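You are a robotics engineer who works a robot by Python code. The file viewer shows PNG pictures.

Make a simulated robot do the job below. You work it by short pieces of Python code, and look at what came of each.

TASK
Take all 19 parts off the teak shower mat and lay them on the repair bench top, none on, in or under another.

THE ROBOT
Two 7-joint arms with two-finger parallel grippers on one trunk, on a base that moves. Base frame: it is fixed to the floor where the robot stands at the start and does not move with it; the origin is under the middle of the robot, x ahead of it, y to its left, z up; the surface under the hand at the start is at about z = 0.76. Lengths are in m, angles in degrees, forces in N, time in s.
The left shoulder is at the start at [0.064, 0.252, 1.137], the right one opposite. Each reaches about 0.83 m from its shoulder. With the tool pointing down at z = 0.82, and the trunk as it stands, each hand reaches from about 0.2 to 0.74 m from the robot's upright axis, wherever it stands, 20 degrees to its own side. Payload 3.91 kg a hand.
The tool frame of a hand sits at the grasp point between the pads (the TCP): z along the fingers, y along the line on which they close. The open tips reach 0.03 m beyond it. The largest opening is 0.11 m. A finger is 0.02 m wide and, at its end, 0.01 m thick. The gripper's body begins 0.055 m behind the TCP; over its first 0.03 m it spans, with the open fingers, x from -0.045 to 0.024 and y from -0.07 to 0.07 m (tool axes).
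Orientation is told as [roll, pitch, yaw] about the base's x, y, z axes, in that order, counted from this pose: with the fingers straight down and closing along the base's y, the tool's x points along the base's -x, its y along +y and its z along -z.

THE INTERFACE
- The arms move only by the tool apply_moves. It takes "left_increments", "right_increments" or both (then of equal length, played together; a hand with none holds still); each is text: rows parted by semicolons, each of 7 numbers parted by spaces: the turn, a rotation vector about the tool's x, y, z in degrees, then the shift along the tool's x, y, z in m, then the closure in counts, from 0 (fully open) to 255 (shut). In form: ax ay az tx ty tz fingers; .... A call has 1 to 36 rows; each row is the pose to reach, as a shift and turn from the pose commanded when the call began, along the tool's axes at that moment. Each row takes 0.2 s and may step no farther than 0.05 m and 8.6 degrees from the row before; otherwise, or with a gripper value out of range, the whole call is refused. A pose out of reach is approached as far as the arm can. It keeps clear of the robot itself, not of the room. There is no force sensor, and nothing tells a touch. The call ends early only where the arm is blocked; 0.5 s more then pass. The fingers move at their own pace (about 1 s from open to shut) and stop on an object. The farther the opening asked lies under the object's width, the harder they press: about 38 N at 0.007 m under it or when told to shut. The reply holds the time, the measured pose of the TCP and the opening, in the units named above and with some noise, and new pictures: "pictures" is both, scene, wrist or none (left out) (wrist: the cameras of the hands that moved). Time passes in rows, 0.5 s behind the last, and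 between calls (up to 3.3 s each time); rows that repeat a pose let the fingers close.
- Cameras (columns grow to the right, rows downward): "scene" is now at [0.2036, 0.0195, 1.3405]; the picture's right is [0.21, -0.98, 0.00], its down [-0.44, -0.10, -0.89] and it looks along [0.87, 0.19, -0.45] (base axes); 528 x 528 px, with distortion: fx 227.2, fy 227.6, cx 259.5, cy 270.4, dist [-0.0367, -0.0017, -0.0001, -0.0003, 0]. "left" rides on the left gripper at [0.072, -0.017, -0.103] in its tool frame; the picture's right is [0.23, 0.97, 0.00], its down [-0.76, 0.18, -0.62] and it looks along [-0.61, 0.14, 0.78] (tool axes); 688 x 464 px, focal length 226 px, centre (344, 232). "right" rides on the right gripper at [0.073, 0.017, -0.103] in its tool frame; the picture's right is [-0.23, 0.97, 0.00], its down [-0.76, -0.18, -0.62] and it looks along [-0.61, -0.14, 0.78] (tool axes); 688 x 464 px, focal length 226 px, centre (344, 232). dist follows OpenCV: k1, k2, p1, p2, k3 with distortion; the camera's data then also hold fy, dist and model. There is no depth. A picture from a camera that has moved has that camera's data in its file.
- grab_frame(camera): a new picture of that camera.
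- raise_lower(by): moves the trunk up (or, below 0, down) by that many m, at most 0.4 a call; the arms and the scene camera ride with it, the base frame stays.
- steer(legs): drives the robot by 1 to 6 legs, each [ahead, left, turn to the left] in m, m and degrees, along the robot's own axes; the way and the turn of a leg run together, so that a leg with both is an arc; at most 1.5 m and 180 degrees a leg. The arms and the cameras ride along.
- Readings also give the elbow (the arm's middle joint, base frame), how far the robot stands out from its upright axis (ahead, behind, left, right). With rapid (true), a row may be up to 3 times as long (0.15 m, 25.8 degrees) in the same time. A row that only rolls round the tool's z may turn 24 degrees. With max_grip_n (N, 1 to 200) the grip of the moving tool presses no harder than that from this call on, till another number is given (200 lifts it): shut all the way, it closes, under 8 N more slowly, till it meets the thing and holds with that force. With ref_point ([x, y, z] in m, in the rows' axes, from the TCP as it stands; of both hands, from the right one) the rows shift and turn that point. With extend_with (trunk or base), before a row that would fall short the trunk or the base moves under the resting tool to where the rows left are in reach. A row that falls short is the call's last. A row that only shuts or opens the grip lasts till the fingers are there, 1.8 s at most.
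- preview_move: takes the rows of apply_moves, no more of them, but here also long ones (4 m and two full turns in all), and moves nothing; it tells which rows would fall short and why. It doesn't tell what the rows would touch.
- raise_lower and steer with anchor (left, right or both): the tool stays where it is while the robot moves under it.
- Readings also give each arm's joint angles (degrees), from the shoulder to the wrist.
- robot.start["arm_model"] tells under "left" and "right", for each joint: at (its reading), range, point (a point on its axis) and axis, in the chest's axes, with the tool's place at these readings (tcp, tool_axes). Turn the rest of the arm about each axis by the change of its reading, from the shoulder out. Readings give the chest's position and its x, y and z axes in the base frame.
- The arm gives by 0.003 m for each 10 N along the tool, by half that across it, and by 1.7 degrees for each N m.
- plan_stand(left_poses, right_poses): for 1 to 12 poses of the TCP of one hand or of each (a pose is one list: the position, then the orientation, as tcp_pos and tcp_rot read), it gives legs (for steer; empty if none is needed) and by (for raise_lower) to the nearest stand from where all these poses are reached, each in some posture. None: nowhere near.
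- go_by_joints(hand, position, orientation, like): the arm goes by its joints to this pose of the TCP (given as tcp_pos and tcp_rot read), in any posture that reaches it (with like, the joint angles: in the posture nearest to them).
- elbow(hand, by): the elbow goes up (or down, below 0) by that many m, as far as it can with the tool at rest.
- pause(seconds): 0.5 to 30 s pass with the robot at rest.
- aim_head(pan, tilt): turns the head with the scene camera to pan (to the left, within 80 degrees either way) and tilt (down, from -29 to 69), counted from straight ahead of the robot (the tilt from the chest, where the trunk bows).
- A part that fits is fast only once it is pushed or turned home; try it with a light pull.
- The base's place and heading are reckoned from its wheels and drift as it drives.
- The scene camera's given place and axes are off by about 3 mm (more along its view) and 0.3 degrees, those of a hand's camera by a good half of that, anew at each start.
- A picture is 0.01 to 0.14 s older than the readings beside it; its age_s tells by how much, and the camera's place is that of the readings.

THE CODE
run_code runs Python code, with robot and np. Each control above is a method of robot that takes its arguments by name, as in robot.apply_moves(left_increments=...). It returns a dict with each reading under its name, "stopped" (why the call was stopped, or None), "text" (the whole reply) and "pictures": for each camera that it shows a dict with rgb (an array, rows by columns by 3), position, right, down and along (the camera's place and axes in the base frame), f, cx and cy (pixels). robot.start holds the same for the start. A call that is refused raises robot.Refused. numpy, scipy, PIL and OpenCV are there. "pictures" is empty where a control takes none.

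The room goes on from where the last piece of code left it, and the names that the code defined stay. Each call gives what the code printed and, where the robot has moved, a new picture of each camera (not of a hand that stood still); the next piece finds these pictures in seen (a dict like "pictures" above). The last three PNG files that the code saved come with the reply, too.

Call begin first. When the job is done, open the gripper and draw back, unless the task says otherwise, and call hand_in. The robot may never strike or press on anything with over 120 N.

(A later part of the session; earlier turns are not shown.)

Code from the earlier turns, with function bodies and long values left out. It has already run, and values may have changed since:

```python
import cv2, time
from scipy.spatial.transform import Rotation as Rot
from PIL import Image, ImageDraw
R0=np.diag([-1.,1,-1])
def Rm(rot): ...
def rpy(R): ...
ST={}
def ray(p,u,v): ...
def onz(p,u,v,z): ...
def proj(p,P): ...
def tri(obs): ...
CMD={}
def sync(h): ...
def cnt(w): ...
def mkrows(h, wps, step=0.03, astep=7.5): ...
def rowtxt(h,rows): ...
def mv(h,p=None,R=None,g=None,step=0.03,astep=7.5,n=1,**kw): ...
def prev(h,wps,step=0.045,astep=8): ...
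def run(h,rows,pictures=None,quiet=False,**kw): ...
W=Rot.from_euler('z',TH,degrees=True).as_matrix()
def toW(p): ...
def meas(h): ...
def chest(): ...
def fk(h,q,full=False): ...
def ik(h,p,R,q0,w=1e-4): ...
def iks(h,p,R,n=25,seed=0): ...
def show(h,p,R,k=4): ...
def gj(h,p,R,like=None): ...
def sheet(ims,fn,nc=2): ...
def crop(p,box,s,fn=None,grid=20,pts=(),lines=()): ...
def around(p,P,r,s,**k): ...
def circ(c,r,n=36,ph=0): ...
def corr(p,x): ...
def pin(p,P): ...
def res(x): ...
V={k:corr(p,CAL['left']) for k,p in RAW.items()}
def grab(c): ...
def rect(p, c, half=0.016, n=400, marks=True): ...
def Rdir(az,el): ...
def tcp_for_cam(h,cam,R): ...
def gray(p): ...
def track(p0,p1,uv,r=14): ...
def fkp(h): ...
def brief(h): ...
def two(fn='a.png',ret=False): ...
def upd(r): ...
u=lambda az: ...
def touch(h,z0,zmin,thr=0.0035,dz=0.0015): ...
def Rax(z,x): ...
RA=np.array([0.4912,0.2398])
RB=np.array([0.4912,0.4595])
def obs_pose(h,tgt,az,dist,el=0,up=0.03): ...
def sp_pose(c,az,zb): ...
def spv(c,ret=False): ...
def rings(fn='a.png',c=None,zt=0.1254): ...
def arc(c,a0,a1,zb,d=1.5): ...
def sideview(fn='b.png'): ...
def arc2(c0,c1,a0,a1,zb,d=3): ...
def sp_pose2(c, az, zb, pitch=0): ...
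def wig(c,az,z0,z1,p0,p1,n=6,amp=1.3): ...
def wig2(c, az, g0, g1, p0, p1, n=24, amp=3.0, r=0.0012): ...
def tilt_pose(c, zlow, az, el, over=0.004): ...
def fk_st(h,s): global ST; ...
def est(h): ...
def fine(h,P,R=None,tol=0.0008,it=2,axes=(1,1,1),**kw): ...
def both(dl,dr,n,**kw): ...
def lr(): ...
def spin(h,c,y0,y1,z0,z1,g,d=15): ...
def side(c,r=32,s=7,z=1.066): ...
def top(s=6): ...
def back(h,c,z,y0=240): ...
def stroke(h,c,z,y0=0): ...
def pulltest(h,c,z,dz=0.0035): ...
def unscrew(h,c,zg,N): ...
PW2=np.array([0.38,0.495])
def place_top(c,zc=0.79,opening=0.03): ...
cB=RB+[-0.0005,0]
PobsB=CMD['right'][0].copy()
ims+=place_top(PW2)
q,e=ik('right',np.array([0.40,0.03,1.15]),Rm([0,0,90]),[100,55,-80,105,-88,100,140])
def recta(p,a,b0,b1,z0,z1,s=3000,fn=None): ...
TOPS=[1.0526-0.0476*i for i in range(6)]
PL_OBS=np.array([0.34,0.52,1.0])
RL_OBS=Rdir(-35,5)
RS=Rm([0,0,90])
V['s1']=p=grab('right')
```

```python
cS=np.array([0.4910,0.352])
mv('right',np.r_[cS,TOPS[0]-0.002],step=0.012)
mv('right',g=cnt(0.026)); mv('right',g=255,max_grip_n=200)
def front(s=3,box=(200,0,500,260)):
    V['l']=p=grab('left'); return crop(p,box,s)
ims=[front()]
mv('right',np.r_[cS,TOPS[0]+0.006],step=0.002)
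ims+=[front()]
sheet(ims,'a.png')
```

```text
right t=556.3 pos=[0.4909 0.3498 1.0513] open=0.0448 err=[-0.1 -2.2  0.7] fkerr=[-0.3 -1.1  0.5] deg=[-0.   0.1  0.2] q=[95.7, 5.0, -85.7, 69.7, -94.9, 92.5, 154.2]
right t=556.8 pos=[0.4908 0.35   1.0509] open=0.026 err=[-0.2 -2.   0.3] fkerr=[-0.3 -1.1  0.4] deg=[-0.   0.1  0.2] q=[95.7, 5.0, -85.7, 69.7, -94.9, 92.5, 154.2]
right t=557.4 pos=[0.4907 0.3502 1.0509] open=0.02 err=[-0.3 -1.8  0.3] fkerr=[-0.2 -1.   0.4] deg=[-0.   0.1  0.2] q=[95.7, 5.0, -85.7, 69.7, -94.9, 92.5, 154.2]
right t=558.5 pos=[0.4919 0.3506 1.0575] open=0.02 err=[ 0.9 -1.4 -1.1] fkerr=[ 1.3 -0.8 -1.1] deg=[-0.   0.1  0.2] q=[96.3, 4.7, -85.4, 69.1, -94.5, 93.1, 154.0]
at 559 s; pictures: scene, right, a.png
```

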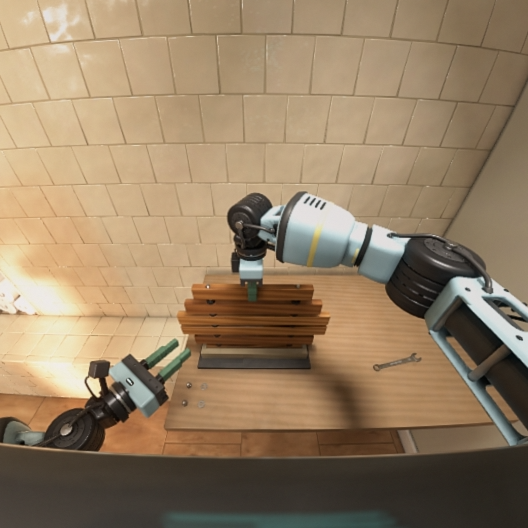

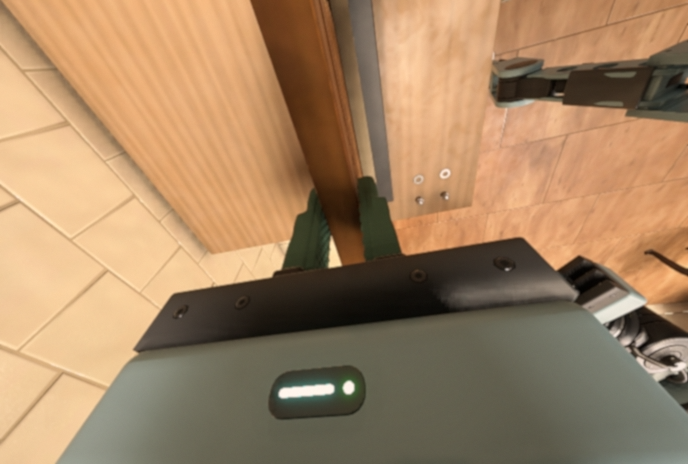

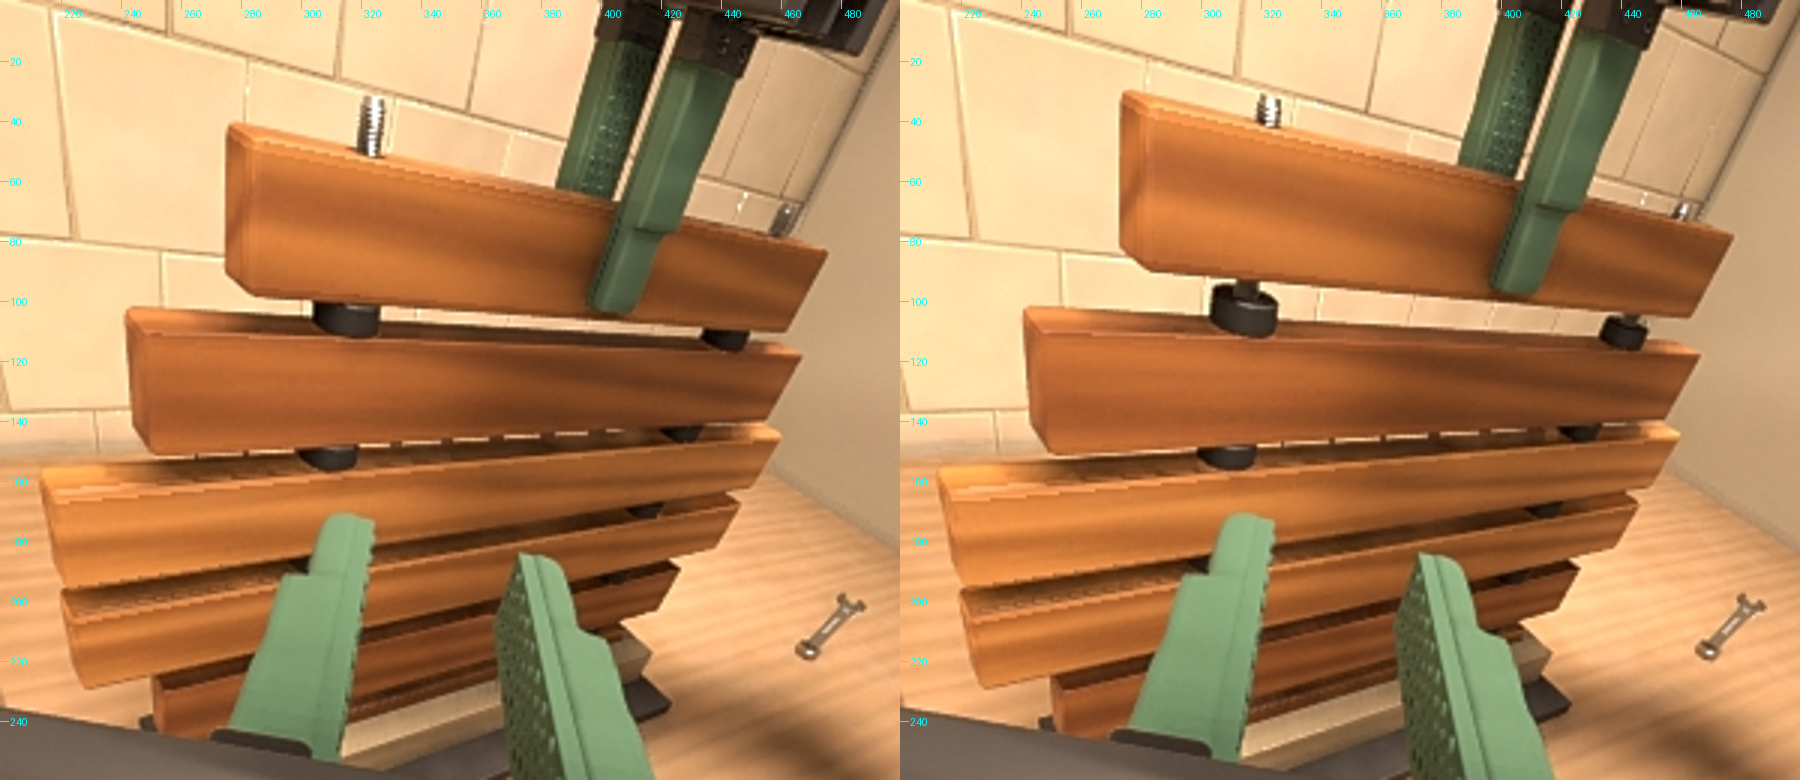

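```python
def lift(h,zend,cam,marks,dz=0.015,step=0.003):
    p0=grab(cam); uv=[tuple(proj(p0,np.array(m))[0]) for m in marks]
    xy=CMD[h][0][:2].copy(); out=[]
    while CMD[h][0][2]<zend-1e-5:
        z=min(zend,CMD[h][0][2]+dz); mv(h,np.r_[xy,z],step=step,quiet=True)
        p=grab(cam); e=(est(h)-CMD[h][0])*1000; d=[track(p0,p,x,8)-x for x in uv]
        print('z %.3f err'%z,np.round(e,1),'open',ST[h+'_opening'],'marks',np.round(np.ravel(d),1))
        if e[2]<-4 or min(x[1] for x in d)<-2.5: print('STOP'); return False
    return True
ok=lift('right',1.125,'left',[[0.482,0.53,0.968],[0.482,0.172,0.968]])
front().save('a.png')
```

```text
z 1.074 err [ 0.7 -0.5 -0.2] open 0.02 marks [-0.6 -0.1  0.3 -0.1]
z 1.089 err [ 0.4 -0.9  0.1] open 0.02 marks [-0.9 -0.   1.2  0. ]
z 1.104 err [-0.2  0.8 -0.7] open 0.02 marks [-0.1  0.1  1.4  0.3]
z 1.119 err [-0.6 -0.3  0.5] open 0.02 marks [0.2 0.2 0.9 0.3]
z 1.125 err [ 0.8 -0.6 -0.6] open 0.02 marks [-0.1  0.1  1.2  0.3]
at 565 s; pictures: scene, right, a.png
```

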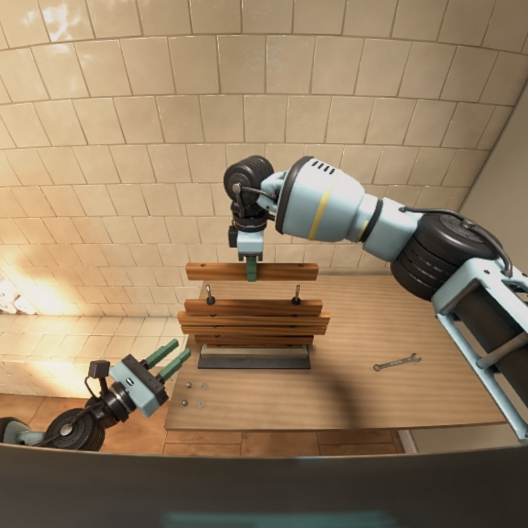

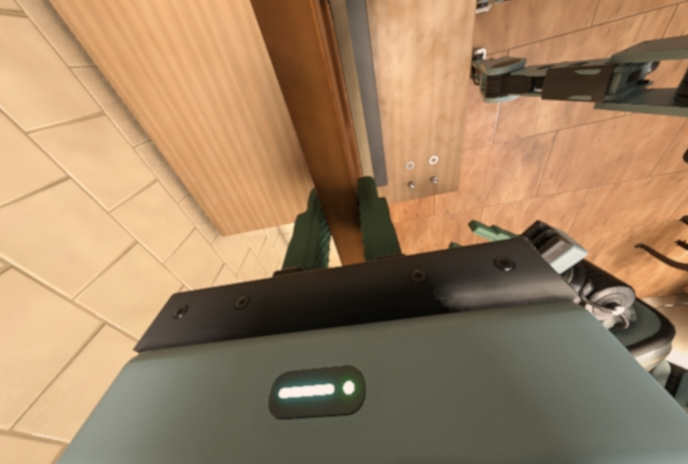

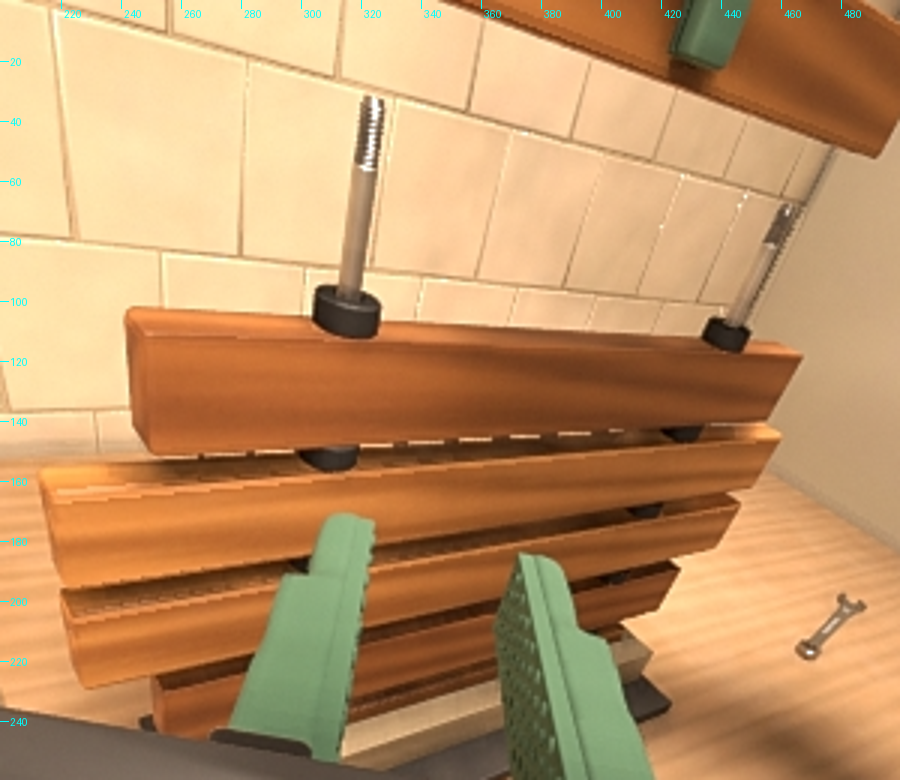

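```python
def trunk(by):
    r=upd(robot.raise_lower(by=by))
    extra=[l for l in r['text'].split('\n') if l.split(':')[0] not in robot.start and 'joints allow' not in l]
    print('trunk',r['stopped'],extra,chest()[0],ST['trunk travel left (down, up)'])
    for h in('left','right'):
        P,R=meas(h); Rc=CMD[h][1]
        CMD[h]=(est(h),Rc if Rot.from_matrix(R@Rc.T).magnitude()<np.radians(0.7) else R); print(brief(h))
PARK_L=(np.array([0.42,0.68,1.12]),Rdir(-30,20))
mv('left',*PARK_L)
mv('right',[0.49,-0.08,1.125],step=0.025)
mv('right',[0.49,-0.09,1.03],step=0.025)
trunk(-0.13)
print(prev('right',[([0.615,-0.10,0.86],RS,None),([0.615,-0.10,0.79],RS,None)]))
```

```text
left t=566.8 pos=[0.4194 0.6779 1.1186] open=0.0297 err=[-0.6 -2.1 -1.4] fkerr=[-1.9 -1.9 -1.3] deg=[-0.   0.1 -0.1] q=[17.5, 99.4, -27.3, 129.8, -7.8, -7.3, -84.5]
right t=570.8 pos=[ 0.4873 -0.078   1.1244] open=0.02 err=[-2.7  2.  -0.6] fkerr=[-2.4  0.8 -1.9] deg=[-0.   0.2  0.2] q=[98.6, 57.4, -77.8, 82.7, -92.0, 101.4, 114.8]
right t=572.0 pos=[ 0.4895 -0.0884  1.028 ] open=0.02 err=[-0.5  1.6 -2. ] fkerr=[-0.5  0.9 -1.6] deg=[-0.1  0.1  0.2] q=[90.5, 58.7, -82.1, 82.4, -94.7, 89.6, 113.2]
trunk None [] [0.0377 0.337  1.1214] [-0.374, 0.14]
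left t=574.1 pos=[0.4206 0.6803 0.9888] open=0.0297 err=[ 0.6  0.5 -1.1] fkerr=[-0.6 -0.5  1.1] deg=[ 0.2 -0.1 -0.1] q=[62.5, 108.0, -55.5, 139.0, -37.6, -8.2, -55.3]
right t=574.1 pos=[ 0.4896 -0.09    0.901 ] open=0.02 err=[0.2 0.6 0. ] fkerr=[-0.2 -0.6 -0. ] deg=[-0.1  0.1  0.1] q=[86.6, 63.7, -50.6, 97.0, -102.7, 101.4, 117.2]
every row is in reach
at 574 s; pictures: scene, right, left
```

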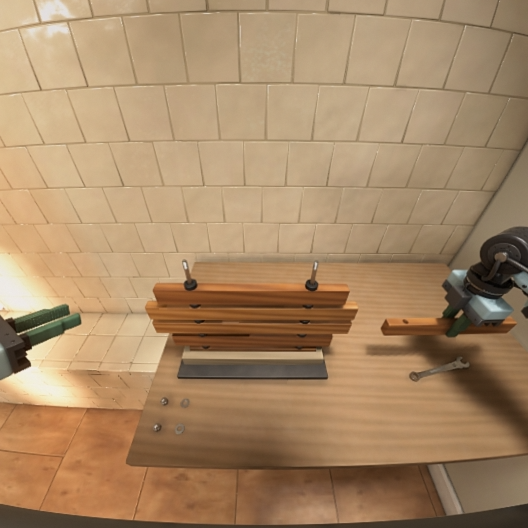

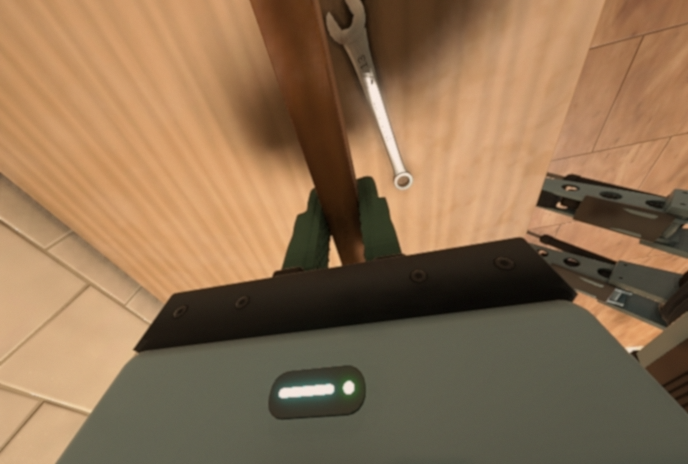

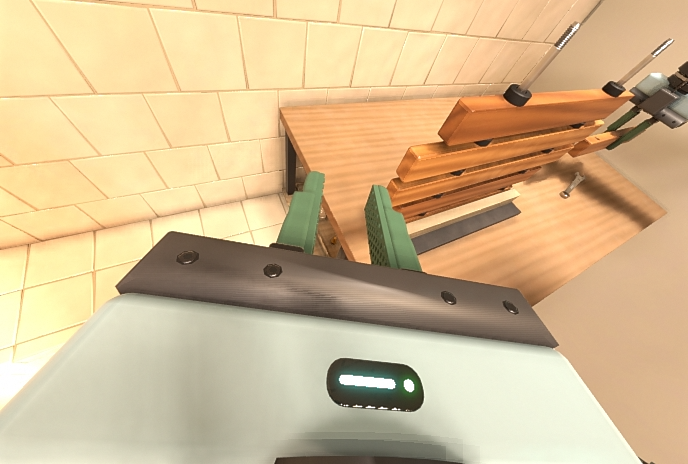

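```python
def place_slat(c):
    mv('right',np.r_[c,0.86],RS,step=0.02,quiet=True)
    mv('right',np.r_[c,0.803],step=0.012)
    touch('right',0.799,0.786,thr=0.0028)
    mv('right',CMD['right'][0]+[0,0,0.001],g=cnt(0.032))
    mv('right',np.r_[c,0.87],step=0.012)
    return crop(grab('right'),(150,0,550,280),2)
im=place_slat(np.array([0.62,-0.10])); im.save('a.png')
mv('right',[0.47,-0.06,0.98])
trunk(0.13)
```

```text
right t=577.4 pos=[ 0.6189 -0.0986  0.8003] open=0.02 err=[-1.1  1.4 -2.7] fkerr=[-1.3  0.1 -0.2] deg=[-0.1  0.2  0.1] q=[93.6, 38.7, -57.1, 50.1, -115.4, 89.6, 95.7]
[[0.799  0.7975 0.796  0.7945 0.793 ]
 [0.7981 0.7962 0.7959 0.7959 0.7959]
 [0.7982 0.7972 0.7961 0.7961 0.7963]]
right t=580.4 pos=[ 0.62   -0.0988  0.7938] open=0.0316 err=[-0.   1.2 -0.2] fkerr=[ 0.1  1.5 -0.2] deg=[-0.1 -0.   0.2] q=[93.2, 38.1, -57.3, 48.8, -115.5, 88.4, 95.2]
right t=582.2 pos=[ 0.6193 -0.0997  0.8683] open=0.0316 err=[-0.7  0.3 -1.7] fkerr=[-0.8  0.3 -1.3] deg=[-0.1 -0.1  0.2] q=[98.6, 41.1, -56.3, 54.9, -114.1, 96.8, 97.8]
right t=584.1 pos=[ 0.4726 -0.059   0.9788] open=0.0316 err=[ 2.6  1.  -1.2] fkerr=[ 2.3  0.2 -1.7] deg=[-0.2 -0.2  0.1] q=[101.8, 65.1, -57.5, 103.4, -93.6, 107.9, 125.6]
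trunk None [] [-0.02    0.3374  1.2545] [-0.504, 0.01]
left t=586.2 pos=[0.4203 0.6803 1.1172] open=0.0297 err=[-0.2  0.4 -1. ] fkerr=[ 0.2 -0.4  1. ] deg=[ 0.   0.1 -0. ] q=[10.7, 102.0, -22.2, 129.5, -30.7, -8.3, -60.4]
right t=586.2 pos=[ 0.4692 -0.0593  1.1068] open=0.0316 err=[-0.8  0.6 -0.2] fkerr=[ 0.8 -0.6  0.2] deg=[0.1 0.  0.1] q=[79.8, 55.3, -52.9, 89.8, -101.8, 110.2, 118.8]
at 586 s; pictures: scene, right, left, a.png
```

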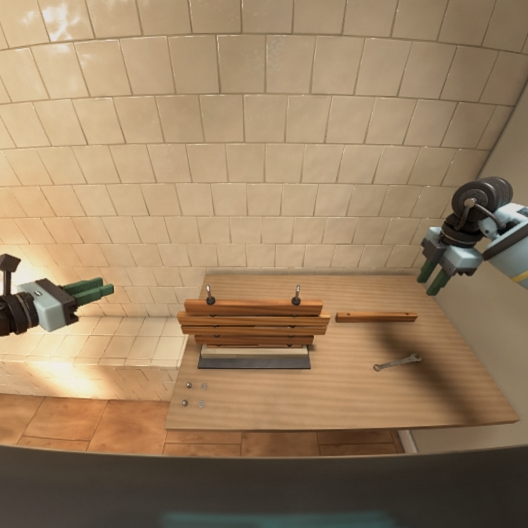

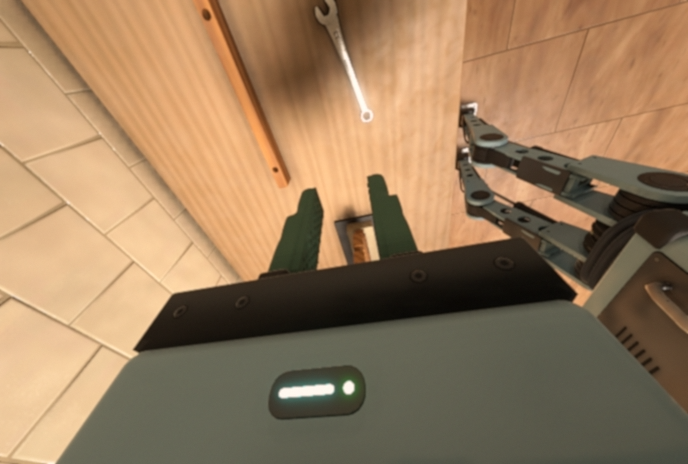

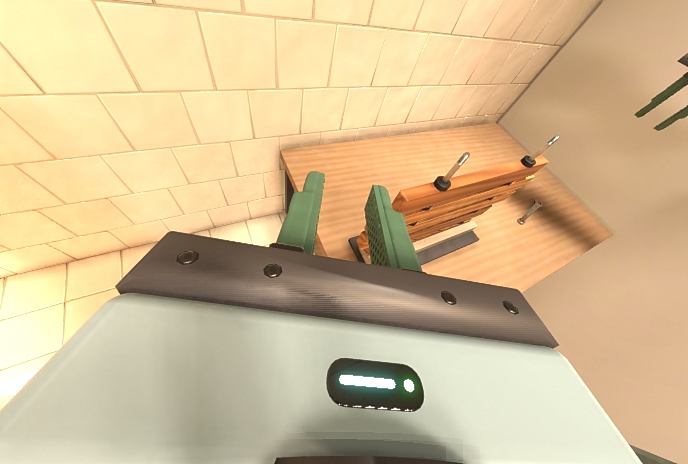

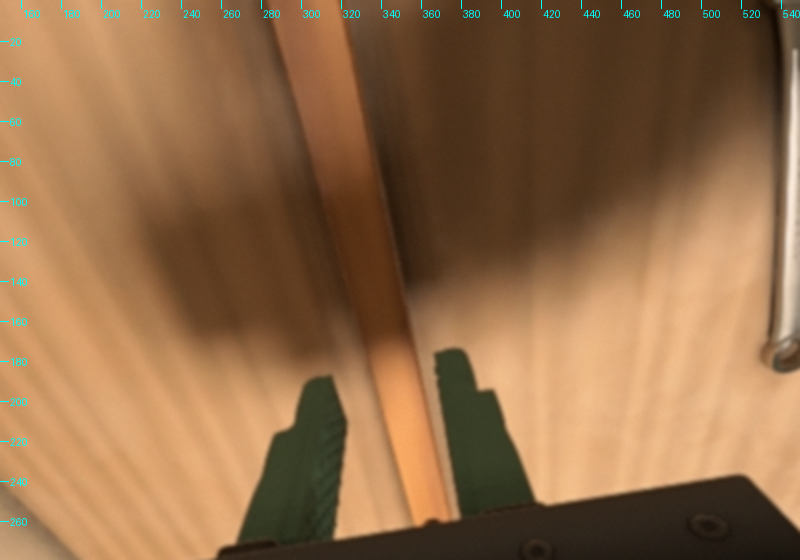

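```python
AZS,ELS=-20,35
SPOTS=[np.array([a,b]) for a in(0.39,0.33) for b in(0.22,0.27,0.32,0.37,0.42)]
q0=ST['left_joint angles']
for nm,c,z in [('B',RB,TOPS[1]),('Btop',RB,1.085),('Atop',RA,1.085),('A5',RA,TOPS[5]),('B5',RB,TOPS[5]),('s0',SPOTS[0],0.762),('s4',SPOTS[4],0.762),('s5',SPOTS[5],0.762),('s9',SPOTS[9],0.762)]:
    P,R=tilt_pose(c,z,AZS,ELS); q,e=ik('left',P,R,[55,40,-70,110,0,-60,-105]); print(nm,np.round(q),round(e,4),np.round(fk('left',q,True)[2][[3,5]].ravel(),2))
P,R=tilt_pose(RB,TOPS[1]+0.002,AZS,ELS,0.003)
pre=P+np.r_[-0.04*u(AZS),0.012]
print(prev('left',[(pre+[-0.02,0.03,0.04],R,cnt(0.04)),(pre,R,None),(P,R,None),(P+[0,0,0.08],R,None)]))
```

```text
B [  65.   45.  -71.  123.   20.  -65. -119.] 0.0 [0.22 0.8  1.11 0.33 0.52 1.14]
Btop [  69.   43.  -62.  127.   31.  -75. -125.] 0.0 [0.23 0.8  1.13 0.33 0.52 1.22]
Atop [  80.    7.  -76.  104.   22.  -85. -112.] 0.0 [0.32 0.6  1.15 0.33 0.3  1.22]
A5 [  52.    4.  -82.   78.  -10.  -57. -107.] 0.0 [0.23 0.58 1.01 0.33 0.3  0.95]
B5 [  48.   38.  -78.  101.   -6.  -45. -108.] 0.0 [0.18 0.77 1.04 0.33 0.52 0.95]
s0 [ 41.   2. -88.  81. -23. -63. -99.] 0.0 [0.17 0.57 0.97 0.23 0.28 0.9 ]
s4 [ 37.  35. -82. 105. -24. -53. -99.] 0.0 [0.14 0.76 0.99 0.23 0.48 0.9 ]
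s5 [ 36.   4. -91.  88. -28. -69. -98.] 0.0 [0.15 0.58 0.95 0.17 0.28 0.9 ]
s9 [ 32.  37. -86. 112. -31. -59. -97.] 0.0 [0.11 0.77 0.99 0.17 0.48 0.9 ]
every row is in reach
at 586 s; pictures: scene
```

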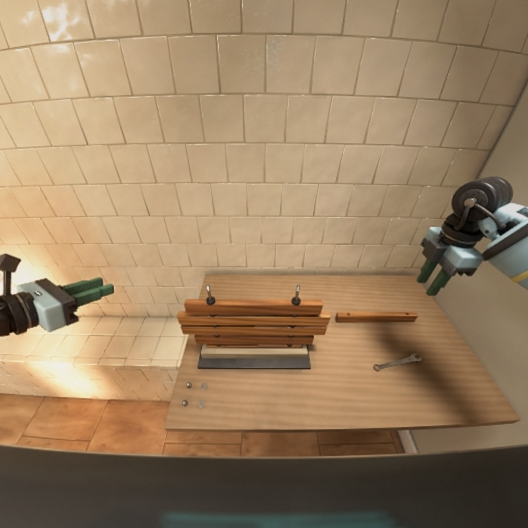

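```python
run('left',mkrows('left',[(pre+[-0.02,0.03,0.04],R,cnt(0.04)),(pre,R,None)],0.025,6))
def spview(c,ztop,s=5,box=(290,135,400,245)):
    V['l']=p=grab('left'); return crop(p,box,s,None,10,lines=[circ(np.r_[c,ztop+0.0098],0.0105),[np.r_[c,ztop],np.r_[c,1.0655]]])
ims=[spview(RB,TOPS[1],5,(290,90,400,200))]
mv('left',P+[0,0,0.005],step=0.012)
mv('left',P,step=0.002)
ims+=[spview(RB,TOPS[1])]
sheet(ims,'a.png')
```

```text
left t=588.9 pos=[0.4382 0.4785 1.0462] open=0.0401 err=[-0.6 -0.1  1.8] fkerr=[-2.2 -2.4  2.6] deg=[-0.3  0.  -0. ] q=[-56.3, 143.5, 41.0, 132.4, 11.9, -55.0, -64.7]
left t=590.2 pos=[0.4754 0.4645 1.0391] open=0.0401 err=[-0.9 -0.4  1.7] fkerr=[-1.   0.9  0.5] deg=[-0.3  0.  -0. ] q=[-58.3, 146.7, 43.0, 124.2, 14.0, -50.4, -65.9]
left t=591.1 pos=[0.4759 0.4643 1.0345] open=0.0401 err=[-0.4 -0.6  2.1] fkerr=[-1.  -0.2  0.9] deg=[-0.1 -0.1  0.1] q=[-59.1, 147.0, 43.0, 123.9, 13.2, -50.8, -65.5]
at 591 s; pictures: scene, left, a.png
```

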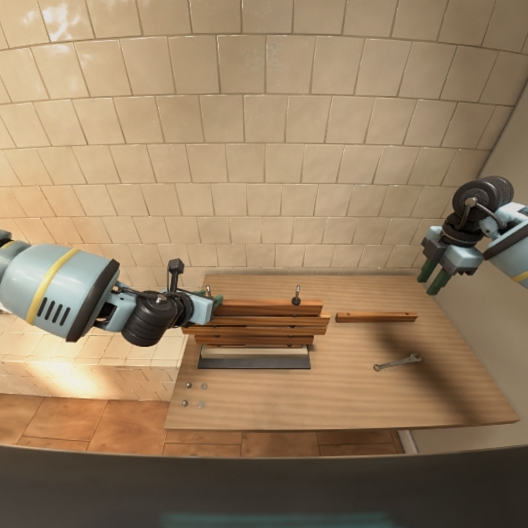

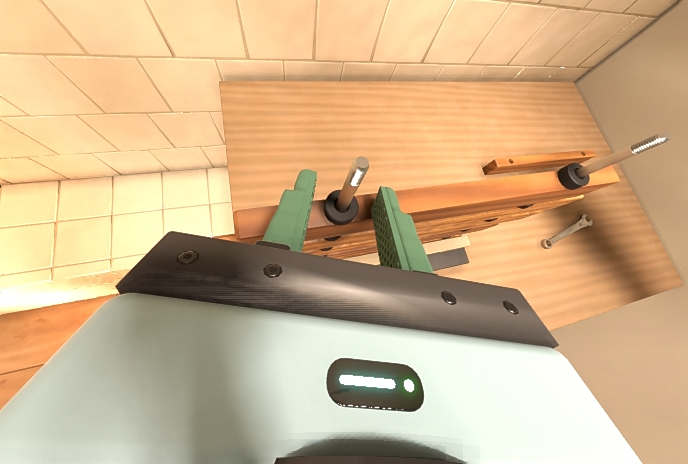

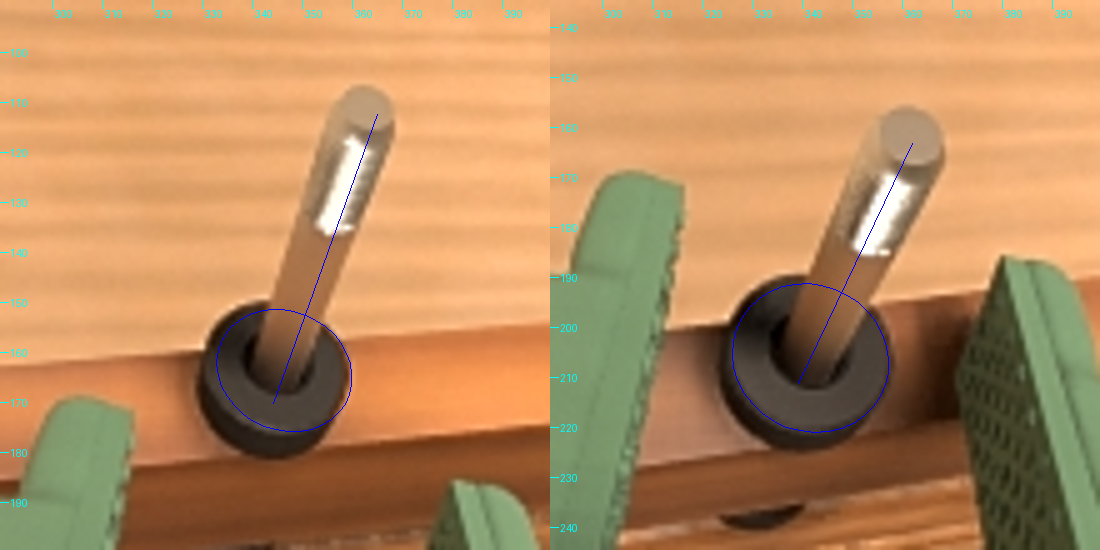

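```python
run('left',mkrows('left',[(P+[0,0,0.006],R,None),(pre,R,None),(pre+[-0.03,0.04,0.04],R,None),(np.array([0.40,0.68,1.12]),Rdir(-30,20),None)],0.025,6))
def elbow(h,by):
    r=upd(robot.elbow(hand=h,by=by)); print([l for l in r['text'].split('\n') if l.split(':')[0] not in robot.start]); print(brief(h),W.T@ST[h+'_elbow'])
print(W.T@ST['left_elbow'])
elbow('left',-0.2)
```

```text
left t=594.5 pos=[0.4    0.6798 1.122 ] open=0.0401 err=[ 0.  -0.2  2. ] fkerr=[-0.5 -0.2  1.9] deg=[-0.   0.1 -0.3] q=[34.4, 101.1, -44.2, 132.9, -9.3, -6.8, -83.6]
[0.0001 0.9201 1.3016]
['left hand out of reach, approached as far as the arm can: row 1']
left t=598.0 pos=[0.4002 0.6809 1.1267] open=0.0401 err=[0.2 0.9 6.7] fkerr=[ 0.4 -0.3  7. ] deg=[-0.  -0.3 -0.1] q=[119.6, 99.6, -119.2, 133.7, 61.6, -15.2, -160.1] [-0.0185  0.9207  1.2225]
at 598 s; pictures: scene, right, left
```

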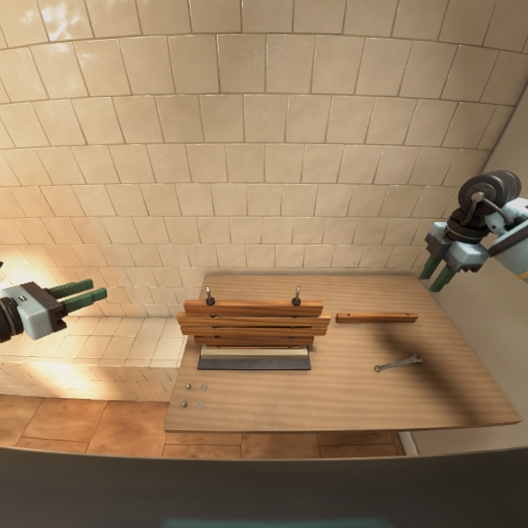

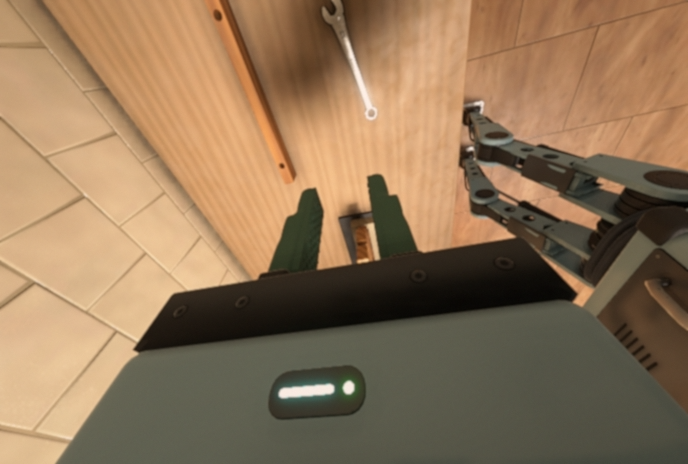

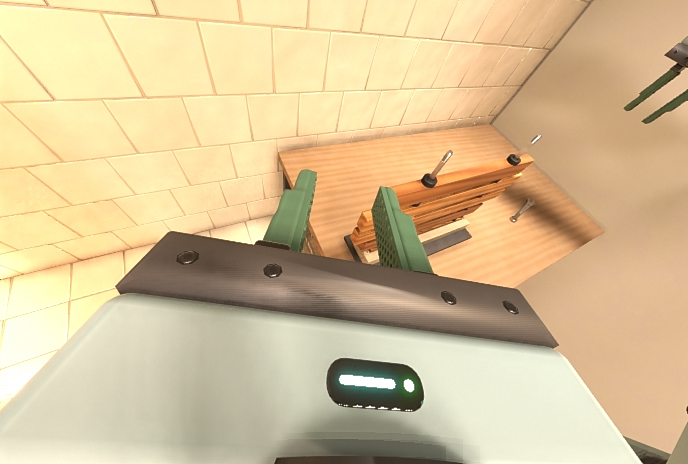

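```python
print(chest()[0],ST['trunk travel left (down, up)']); sync('left'); 
PARK_L=(np.array([0.395,0.58,1.10]),Rdir(-25,25))
q,e=ik('left',*PARK_L,[35,60,-50,135,0,-45,-105]); print(q,e,fk('left',q,True)[2][3])
gj('left',*PARK_L,like=q)
print(brief('right'))
```

```text
[-0.0171  0.3379  1.2512] [-0.499, 0.016]
[  49.3037   78.9302  -52.3514  144.       21.9147  -43.1072 -118.747 ] 0.009823934109339297 [0.0716 0.9119 1.191 ]
Traceback (most recent call last):
  File "code86", line 5, in <module>
    gj('left',*PARK_L,like=q)
    ~~^^^^^^^^^^^^^^^^^^^^^^^
  File "code10", line 8, in gj
    r=upd(robot.go_by_joints(**a)); CMD[h]=(np.array(p,float),R.copy())
          ~~~~~~~~~~~~~~~~~~^^^^^
Refused: it found no way there; nothing moved
at 598 s; pictures: scene
```

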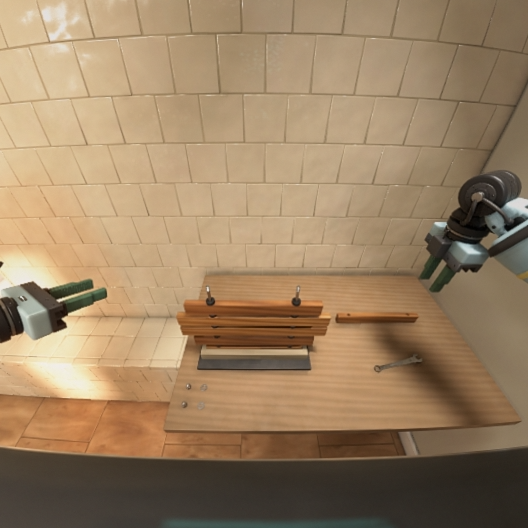

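```python
PARK_L=(np.array([0.46,0.65,1.10]),Rdir(-25,25))
for q0 in([30,50,-35,125,0,-45,-105],[45,65,-50,125,0,-45,-105]):
    q,e=ik('left',*PARK_L,q0); print(q,e,fk('left',q,True)[2][3])
gj('left',*PARK_L,like=q)
```

```text
[  41.3943   79.9171  -39.6707  127.8077   42.1343  -29.8978 -139.7051] 1.4687578271308965e-06 [0.0621 0.9141 1.1931]
[  54.1264   81.8241  -53.8408  127.8073   39.2852  -27.9674 -135.071 ] 1.420061777029394e-06 [0.0647 0.9158 1.208 ]
None []
left t=601.2 pos=[0.4602 0.6497 1.1007] open=0.0401 err=[ 0.2 -0.3  0.7] fkerr=[ 0.6 -0.4  0.7] deg=[-0.1  0.1 -0.2] q=[55.7, 82.3, -54.0, 128.3, 40.4, -28.2, -135.5]
at 601 s; pictures: scene, right, left
```

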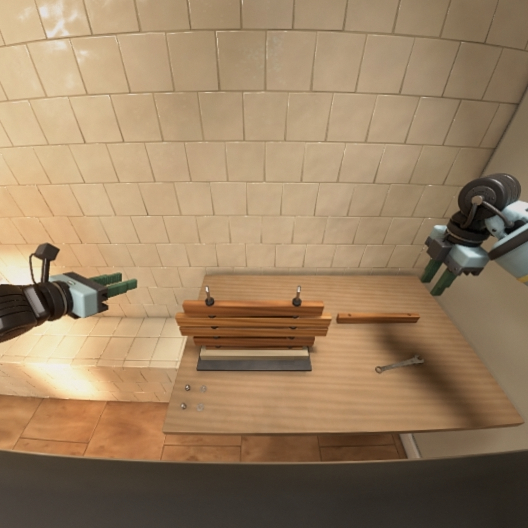

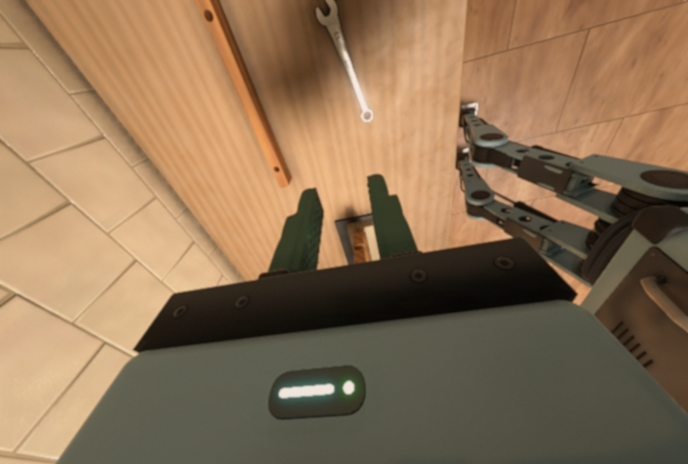

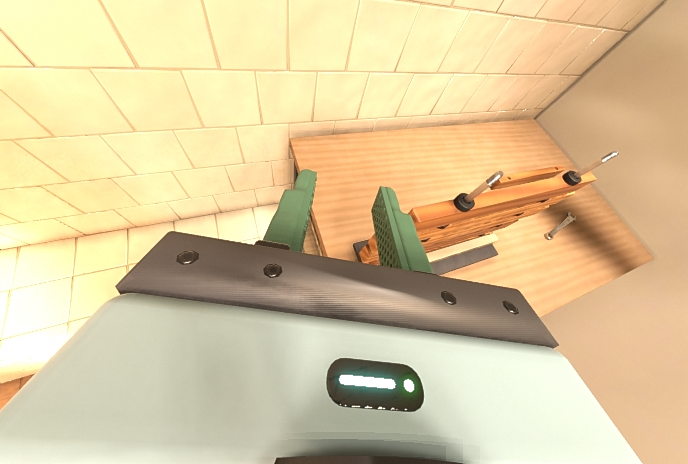

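```python
P,R=tilt_pose(RB,TOPS[1]+0.0012,AZS,ELS,0.003)
pre=P+np.r_[-0.04*u(AZS),0.012]
run('left',mkrows('left',[(np.array([0.43,0.53,1.07]),R,cnt(0.04)),(pre,R,None),(P+[0,0,0.006],R,None)],0.02,6))
mv('left',P,step=0.002)
ims=[spview(RB,TOPS[1])]
mv('left',g=cnt(0.029)); mv('left',g=255,max_grip_n=12)
ims+=[spview(RB,TOPS[1])]
mv('left',P+[0,0,0.012],step=0.002)
ims+=[spview(RB,TOPS[1])]
sheet(ims,'a.png',3)
```

```text
left t=604.3 pos=[0.4768 0.4653 1.0395] open=0.0401 err=[0.5 0.4 1.9] fkerr=[1.9 0.8 1.9] deg=[ 0.1  0.1 -0.2] q=[61.0, 43.0, -62.3, 125.4, 21.5, -69.6, -125.5]
left t=605.2 pos=[0.4755 0.4651 1.0312] open=0.0401 err=[-0.8  0.2 -0.4] fkerr=[ 1.   0.2 -0.7] deg=[ 0.2  0.  -0.2] q=[60.1, 43.0, -62.8, 125.0, 20.4, -68.7, -125.2]
left t=605.8 pos=[0.4755 0.4652 1.0312] open=0.029 err=[-0.8  0.3 -0.4] fkerr=[ 1.2  0.3 -0.4] deg=[ 0.2  0.  -0.2] q=[60.1, 43.0, -62.8, 125.0, 20.3, -68.7, -125.2]
left t=606.8 pos=[0.4755 0.4652 1.0313] open=0.0219 err=[-0.8  0.3 -0.3] fkerr=[ 1.2  0.3 -0.4] deg=[ 0.2 -0.1 -0.2] q=[60.1, 43.0, -62.8, 125.0, 20.3, -68.7, -125.2]
left t=608.4 pos=[0.4766 0.4655 1.0449] open=0.0219 err=[0.2 0.6 1.3] fkerr=[0.3 0.7 0.5] deg=[ 0.2 -0.1 -0.2] q=[60.2, 42.6, -61.2, 125.6, 21.8, -70.3, -126.2]
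at 608 s; pictures: scene, left, a.png
```

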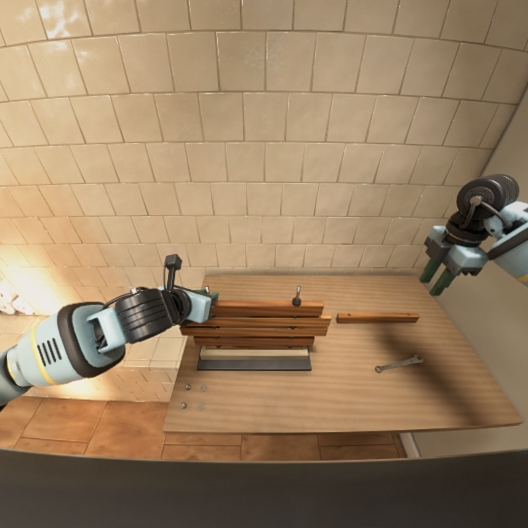

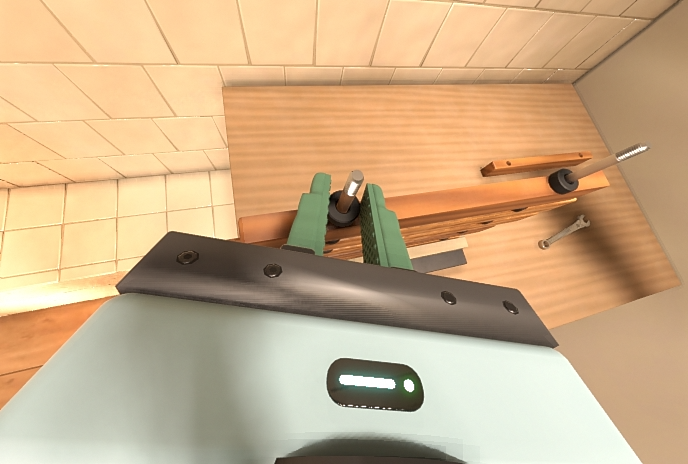

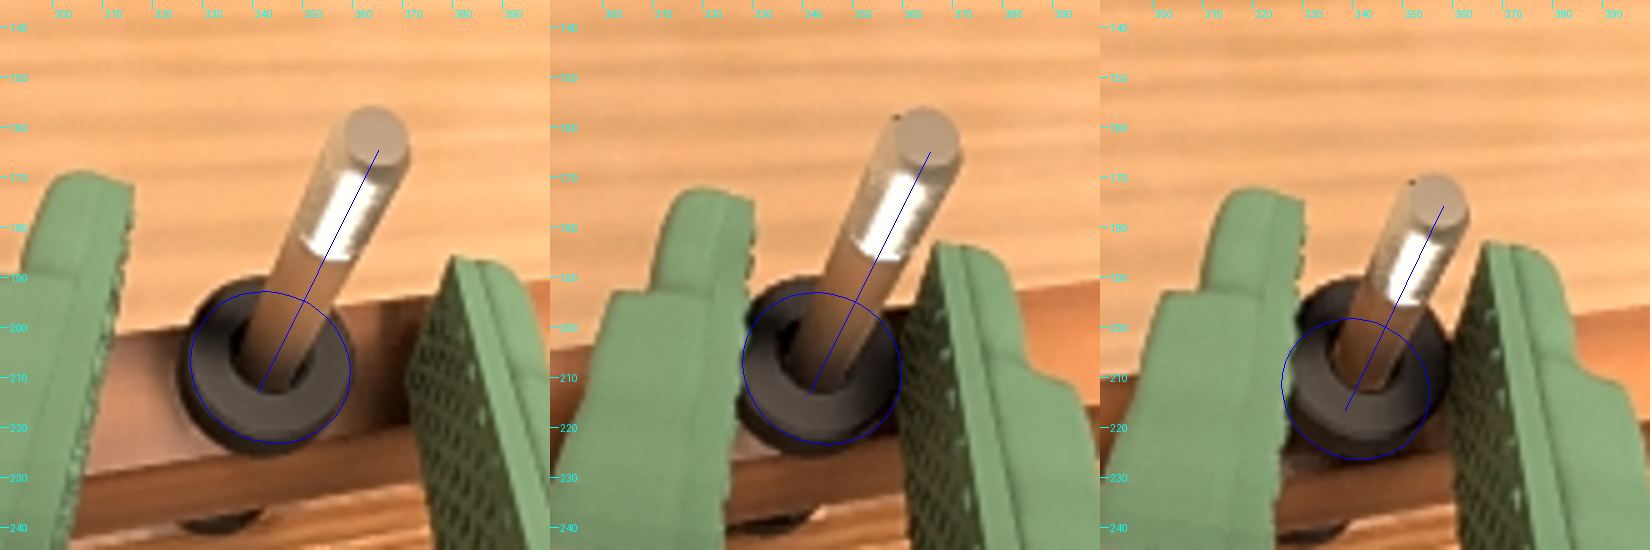

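```python
def zt(zlow): return tilt_pose(RB,zlow,AZS,ELS,0.003)[0][2]
def place_spacer(c):
    P0,R=tilt_pose(c,0.7612,AZS,ELS,0.003)
    Pn=CMD['left'][0]
    run('left',mkrows('left',[(Pn+[-0.055,0,-0.01],R,None),(np.r_[P0[0]+0.02,P0[1],0.93],R,None),(P0+[0,0,0.03],R,None)],0.025),quiet=True)
    assert 0.019<ST['left_opening']<0.024
    mv('left',P0+[0,0,0.006],step=0.008)
    touch('left',P0[2]+0.002,P0[2]-0.007,thr=0.0016)
    ims=[spview(c,0.76,4)]
    mv('left',CMD['left'][0]+[0,0,0.001],g=cnt(0.034),quiet=True)
    mv('left',P0+np.r_[-0.005*u(AZS),0.03],step=0.008,quiet=True)
    ims+=[spview(c,0.76,4)]
    mv('left',P0+[0.0,0,0.09],step=0.025)
    return ims
ok=lift('left',zt(1.078),'scene',[[0.482,0.172,1.0],[0.4912,0.24,1.012]],dz=0.02,step=0.004)
assert ok
ims=[spview(RB,TOPS[1],4)]+place_spacer(SPOTS[0]); sheet(ims,'a.png',3)
```

```text
z 1.064 err [ 0.3  0.9 -1.3] open 0.0219 marks [-0.1 -0.1  0.  -0.1]
z 1.084 err [-0.9  0.2 -0.3] open 0.0219 marks [-0.   0.2  0.1  0.2]
z 1.103 err [ 0.9  0.6 -1. ] open 0.0219 marks [-0.  -0.   0.1 -0.1]
left t=618.0 pos=[0.3746 0.2267 0.7935] open=0.0219 err=[-0.5  1.3  0.9] fkerr=[-0.1  0.6 -0.2] deg=[ 0.1 -0.2 -0.3] q=[44.3, 3.2, -90.1, 84.3, -21.3, -65.3, -98.5]
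[[0.7886 0.7871 0.7856 0.7841]
 [0.7884 0.7878 0.7862 0.7862]
 [0.788  0.7877 0.7864 0.7861]]
left t=622.6 pos=[0.3736 0.2254 0.8757] open=0.034 err=[-1.5  0.  -0.9] fkerr=[-1.4 -1.4 -0.8] deg=[ 0.1 -0.2 -0.2] q=[48.3, 4.5, -86.6, 98.4, -14.6, -76.3, -106.5]
at 623 s; pictures: scene, left, a.png
```

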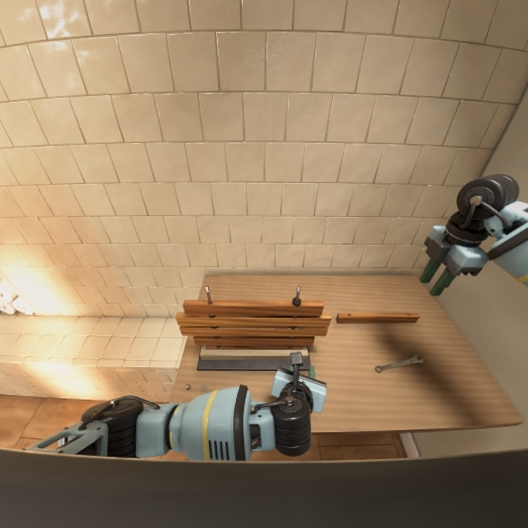

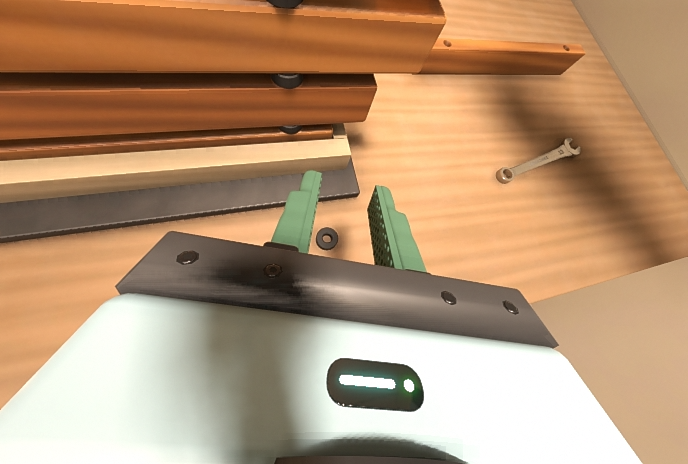

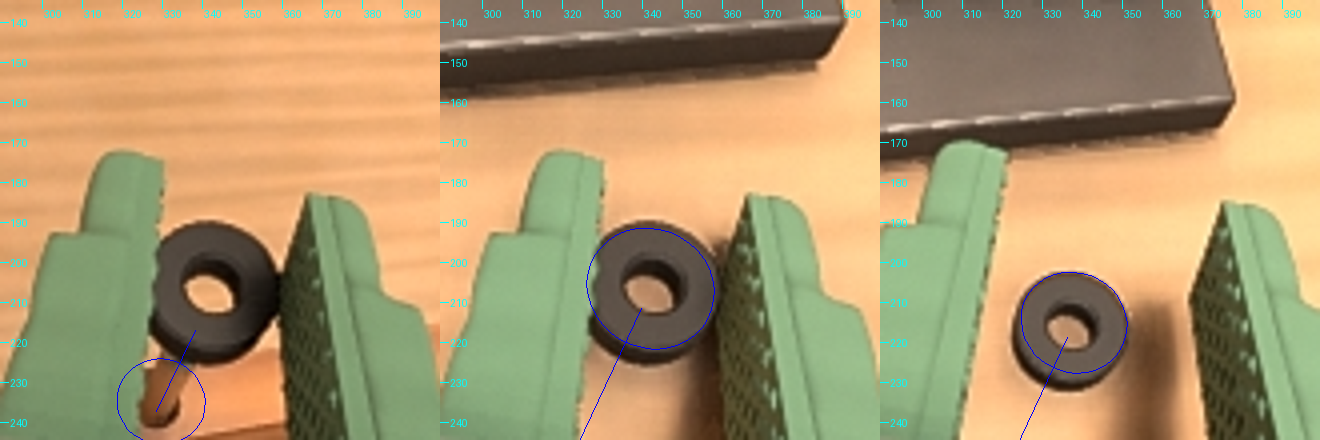

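```python
WATCH_R=(np.array([0.41,0.02,1.05]),Rot.from_euler('z',68,degrees=True).as_matrix()@Rm([0,-48,0]))
print(prev('right',[(*WATCH_R,None)]))
mv('right',*WATCH_R,cnt(0.06))
def blob(p,c,ztop):
    uv=pin(p,np.r_[c,ztop+0.006])[0]; u0,v0=int(uv[0]),int(uv[1]); r=24
    im=p['rgb'][v0-r:v0+r,u0-r:u0+r].astype(float)
    m=((im[...,0]<115)&(im[...,0]-im[...,2]<0.33*im[...,0]+6)).astype(np.uint8); m&=(im[...,1]<im[...,0]+4).astype(np.uint8)
    m=cv2.morphologyEx(m,cv2.MORPH_OPEN,np.ones((3,3),np.uint8))
    n,lab,st,ce=cv2.connectedComponentsWithStats(m); k=1+np.argmax(st[1:,4]); x,y,w,h,a=st[k]
    return np.array([u0-r+x+(w-1)/2,v0-r+y+h-1,w,a])
def lift(h,zend,cam,marks,dz=0.015,step=0.003,tol=3.0):
    p0=grab(cam); uv=[tuple(proj(p0,np.array(m))[0]) for m in marks]
    xy=CMD[h][0][:2].copy(); mx=0; me=0
    while CMD[h][0][2]<zend-1e-5:
        z=min(zend,CMD[h][0][2]+dz); mv(h,np.r_[xy,z],step=step,quiet=True)
        p=grab(cam); e=(est(h)-CMD[h][0])*1000; d=np.array([track(p0,p,x,8)-x for x in uv])
        mx=max(mx,np.abs(d).max()); me=min(me,e[2])
        if e[2]<-4 or np.abs(d).max()>tol:
            print('STOP z %.3f err'%z,np.round(e,1),'open',ST[h+'_opening'],'marks',np.round(np.ravel(d),1)); V['m0'],V['m1']=p0,p; return False
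    print('lifted; max mark shift %.1f px, min zerr %.1f mm, open'%(mx,me),ST[h+'_opening']); return True
def go_spacer(c,lev):
    P,R=tilt_pose(c,TOPS[lev]+0.0012,AZS,ELS,0.003); pre=P+np.r_[-0.045*u(AZS),0.012]
    run('left',mkrows('left',[(pre+[-0.015,0,0],R,cnt(0.04))],0.03,6),quiet=True)
    run('left',mkrows('left',[(pre,R,None),(P+[0,0,0.006],R,None)],0.015,6),quiet=True)
    mv('left',P,step=0.002)
    im=spview(c,TOPS[lev],4); b=blob(V['l'],c,TOPS[lev]); print('blob',b); return im,b
im,b=go_spacer(RA,1); im.save('a.png')
```

```text
every row is in reach
right t=624.7 pos=[0.4113 0.0203 1.0514] open=0.0597 err=[1.3 0.3 1.4] fkerr=[0.3 1.2 3.1] deg=[-0.2  0.  -0.4] q=[47.8, 77.5, -41.9, 111.6, -66.4, 54.0, 130.2]
left t=628.5 pos=[0.4767 0.2453 1.0286] open=0.04 err=[ 0.4  0.  -3. ] fkerr=[ 0.1  0.2 -0.5] deg=[ 0.1 -0.1 -0.1] q=[64.5, 5.3, -71.3, 101.8, 7.1, -81.3, -120.5]
blob [343.5 218.   32.  389. ]
at 629 s; pictures: scene, right, left, a.png
```

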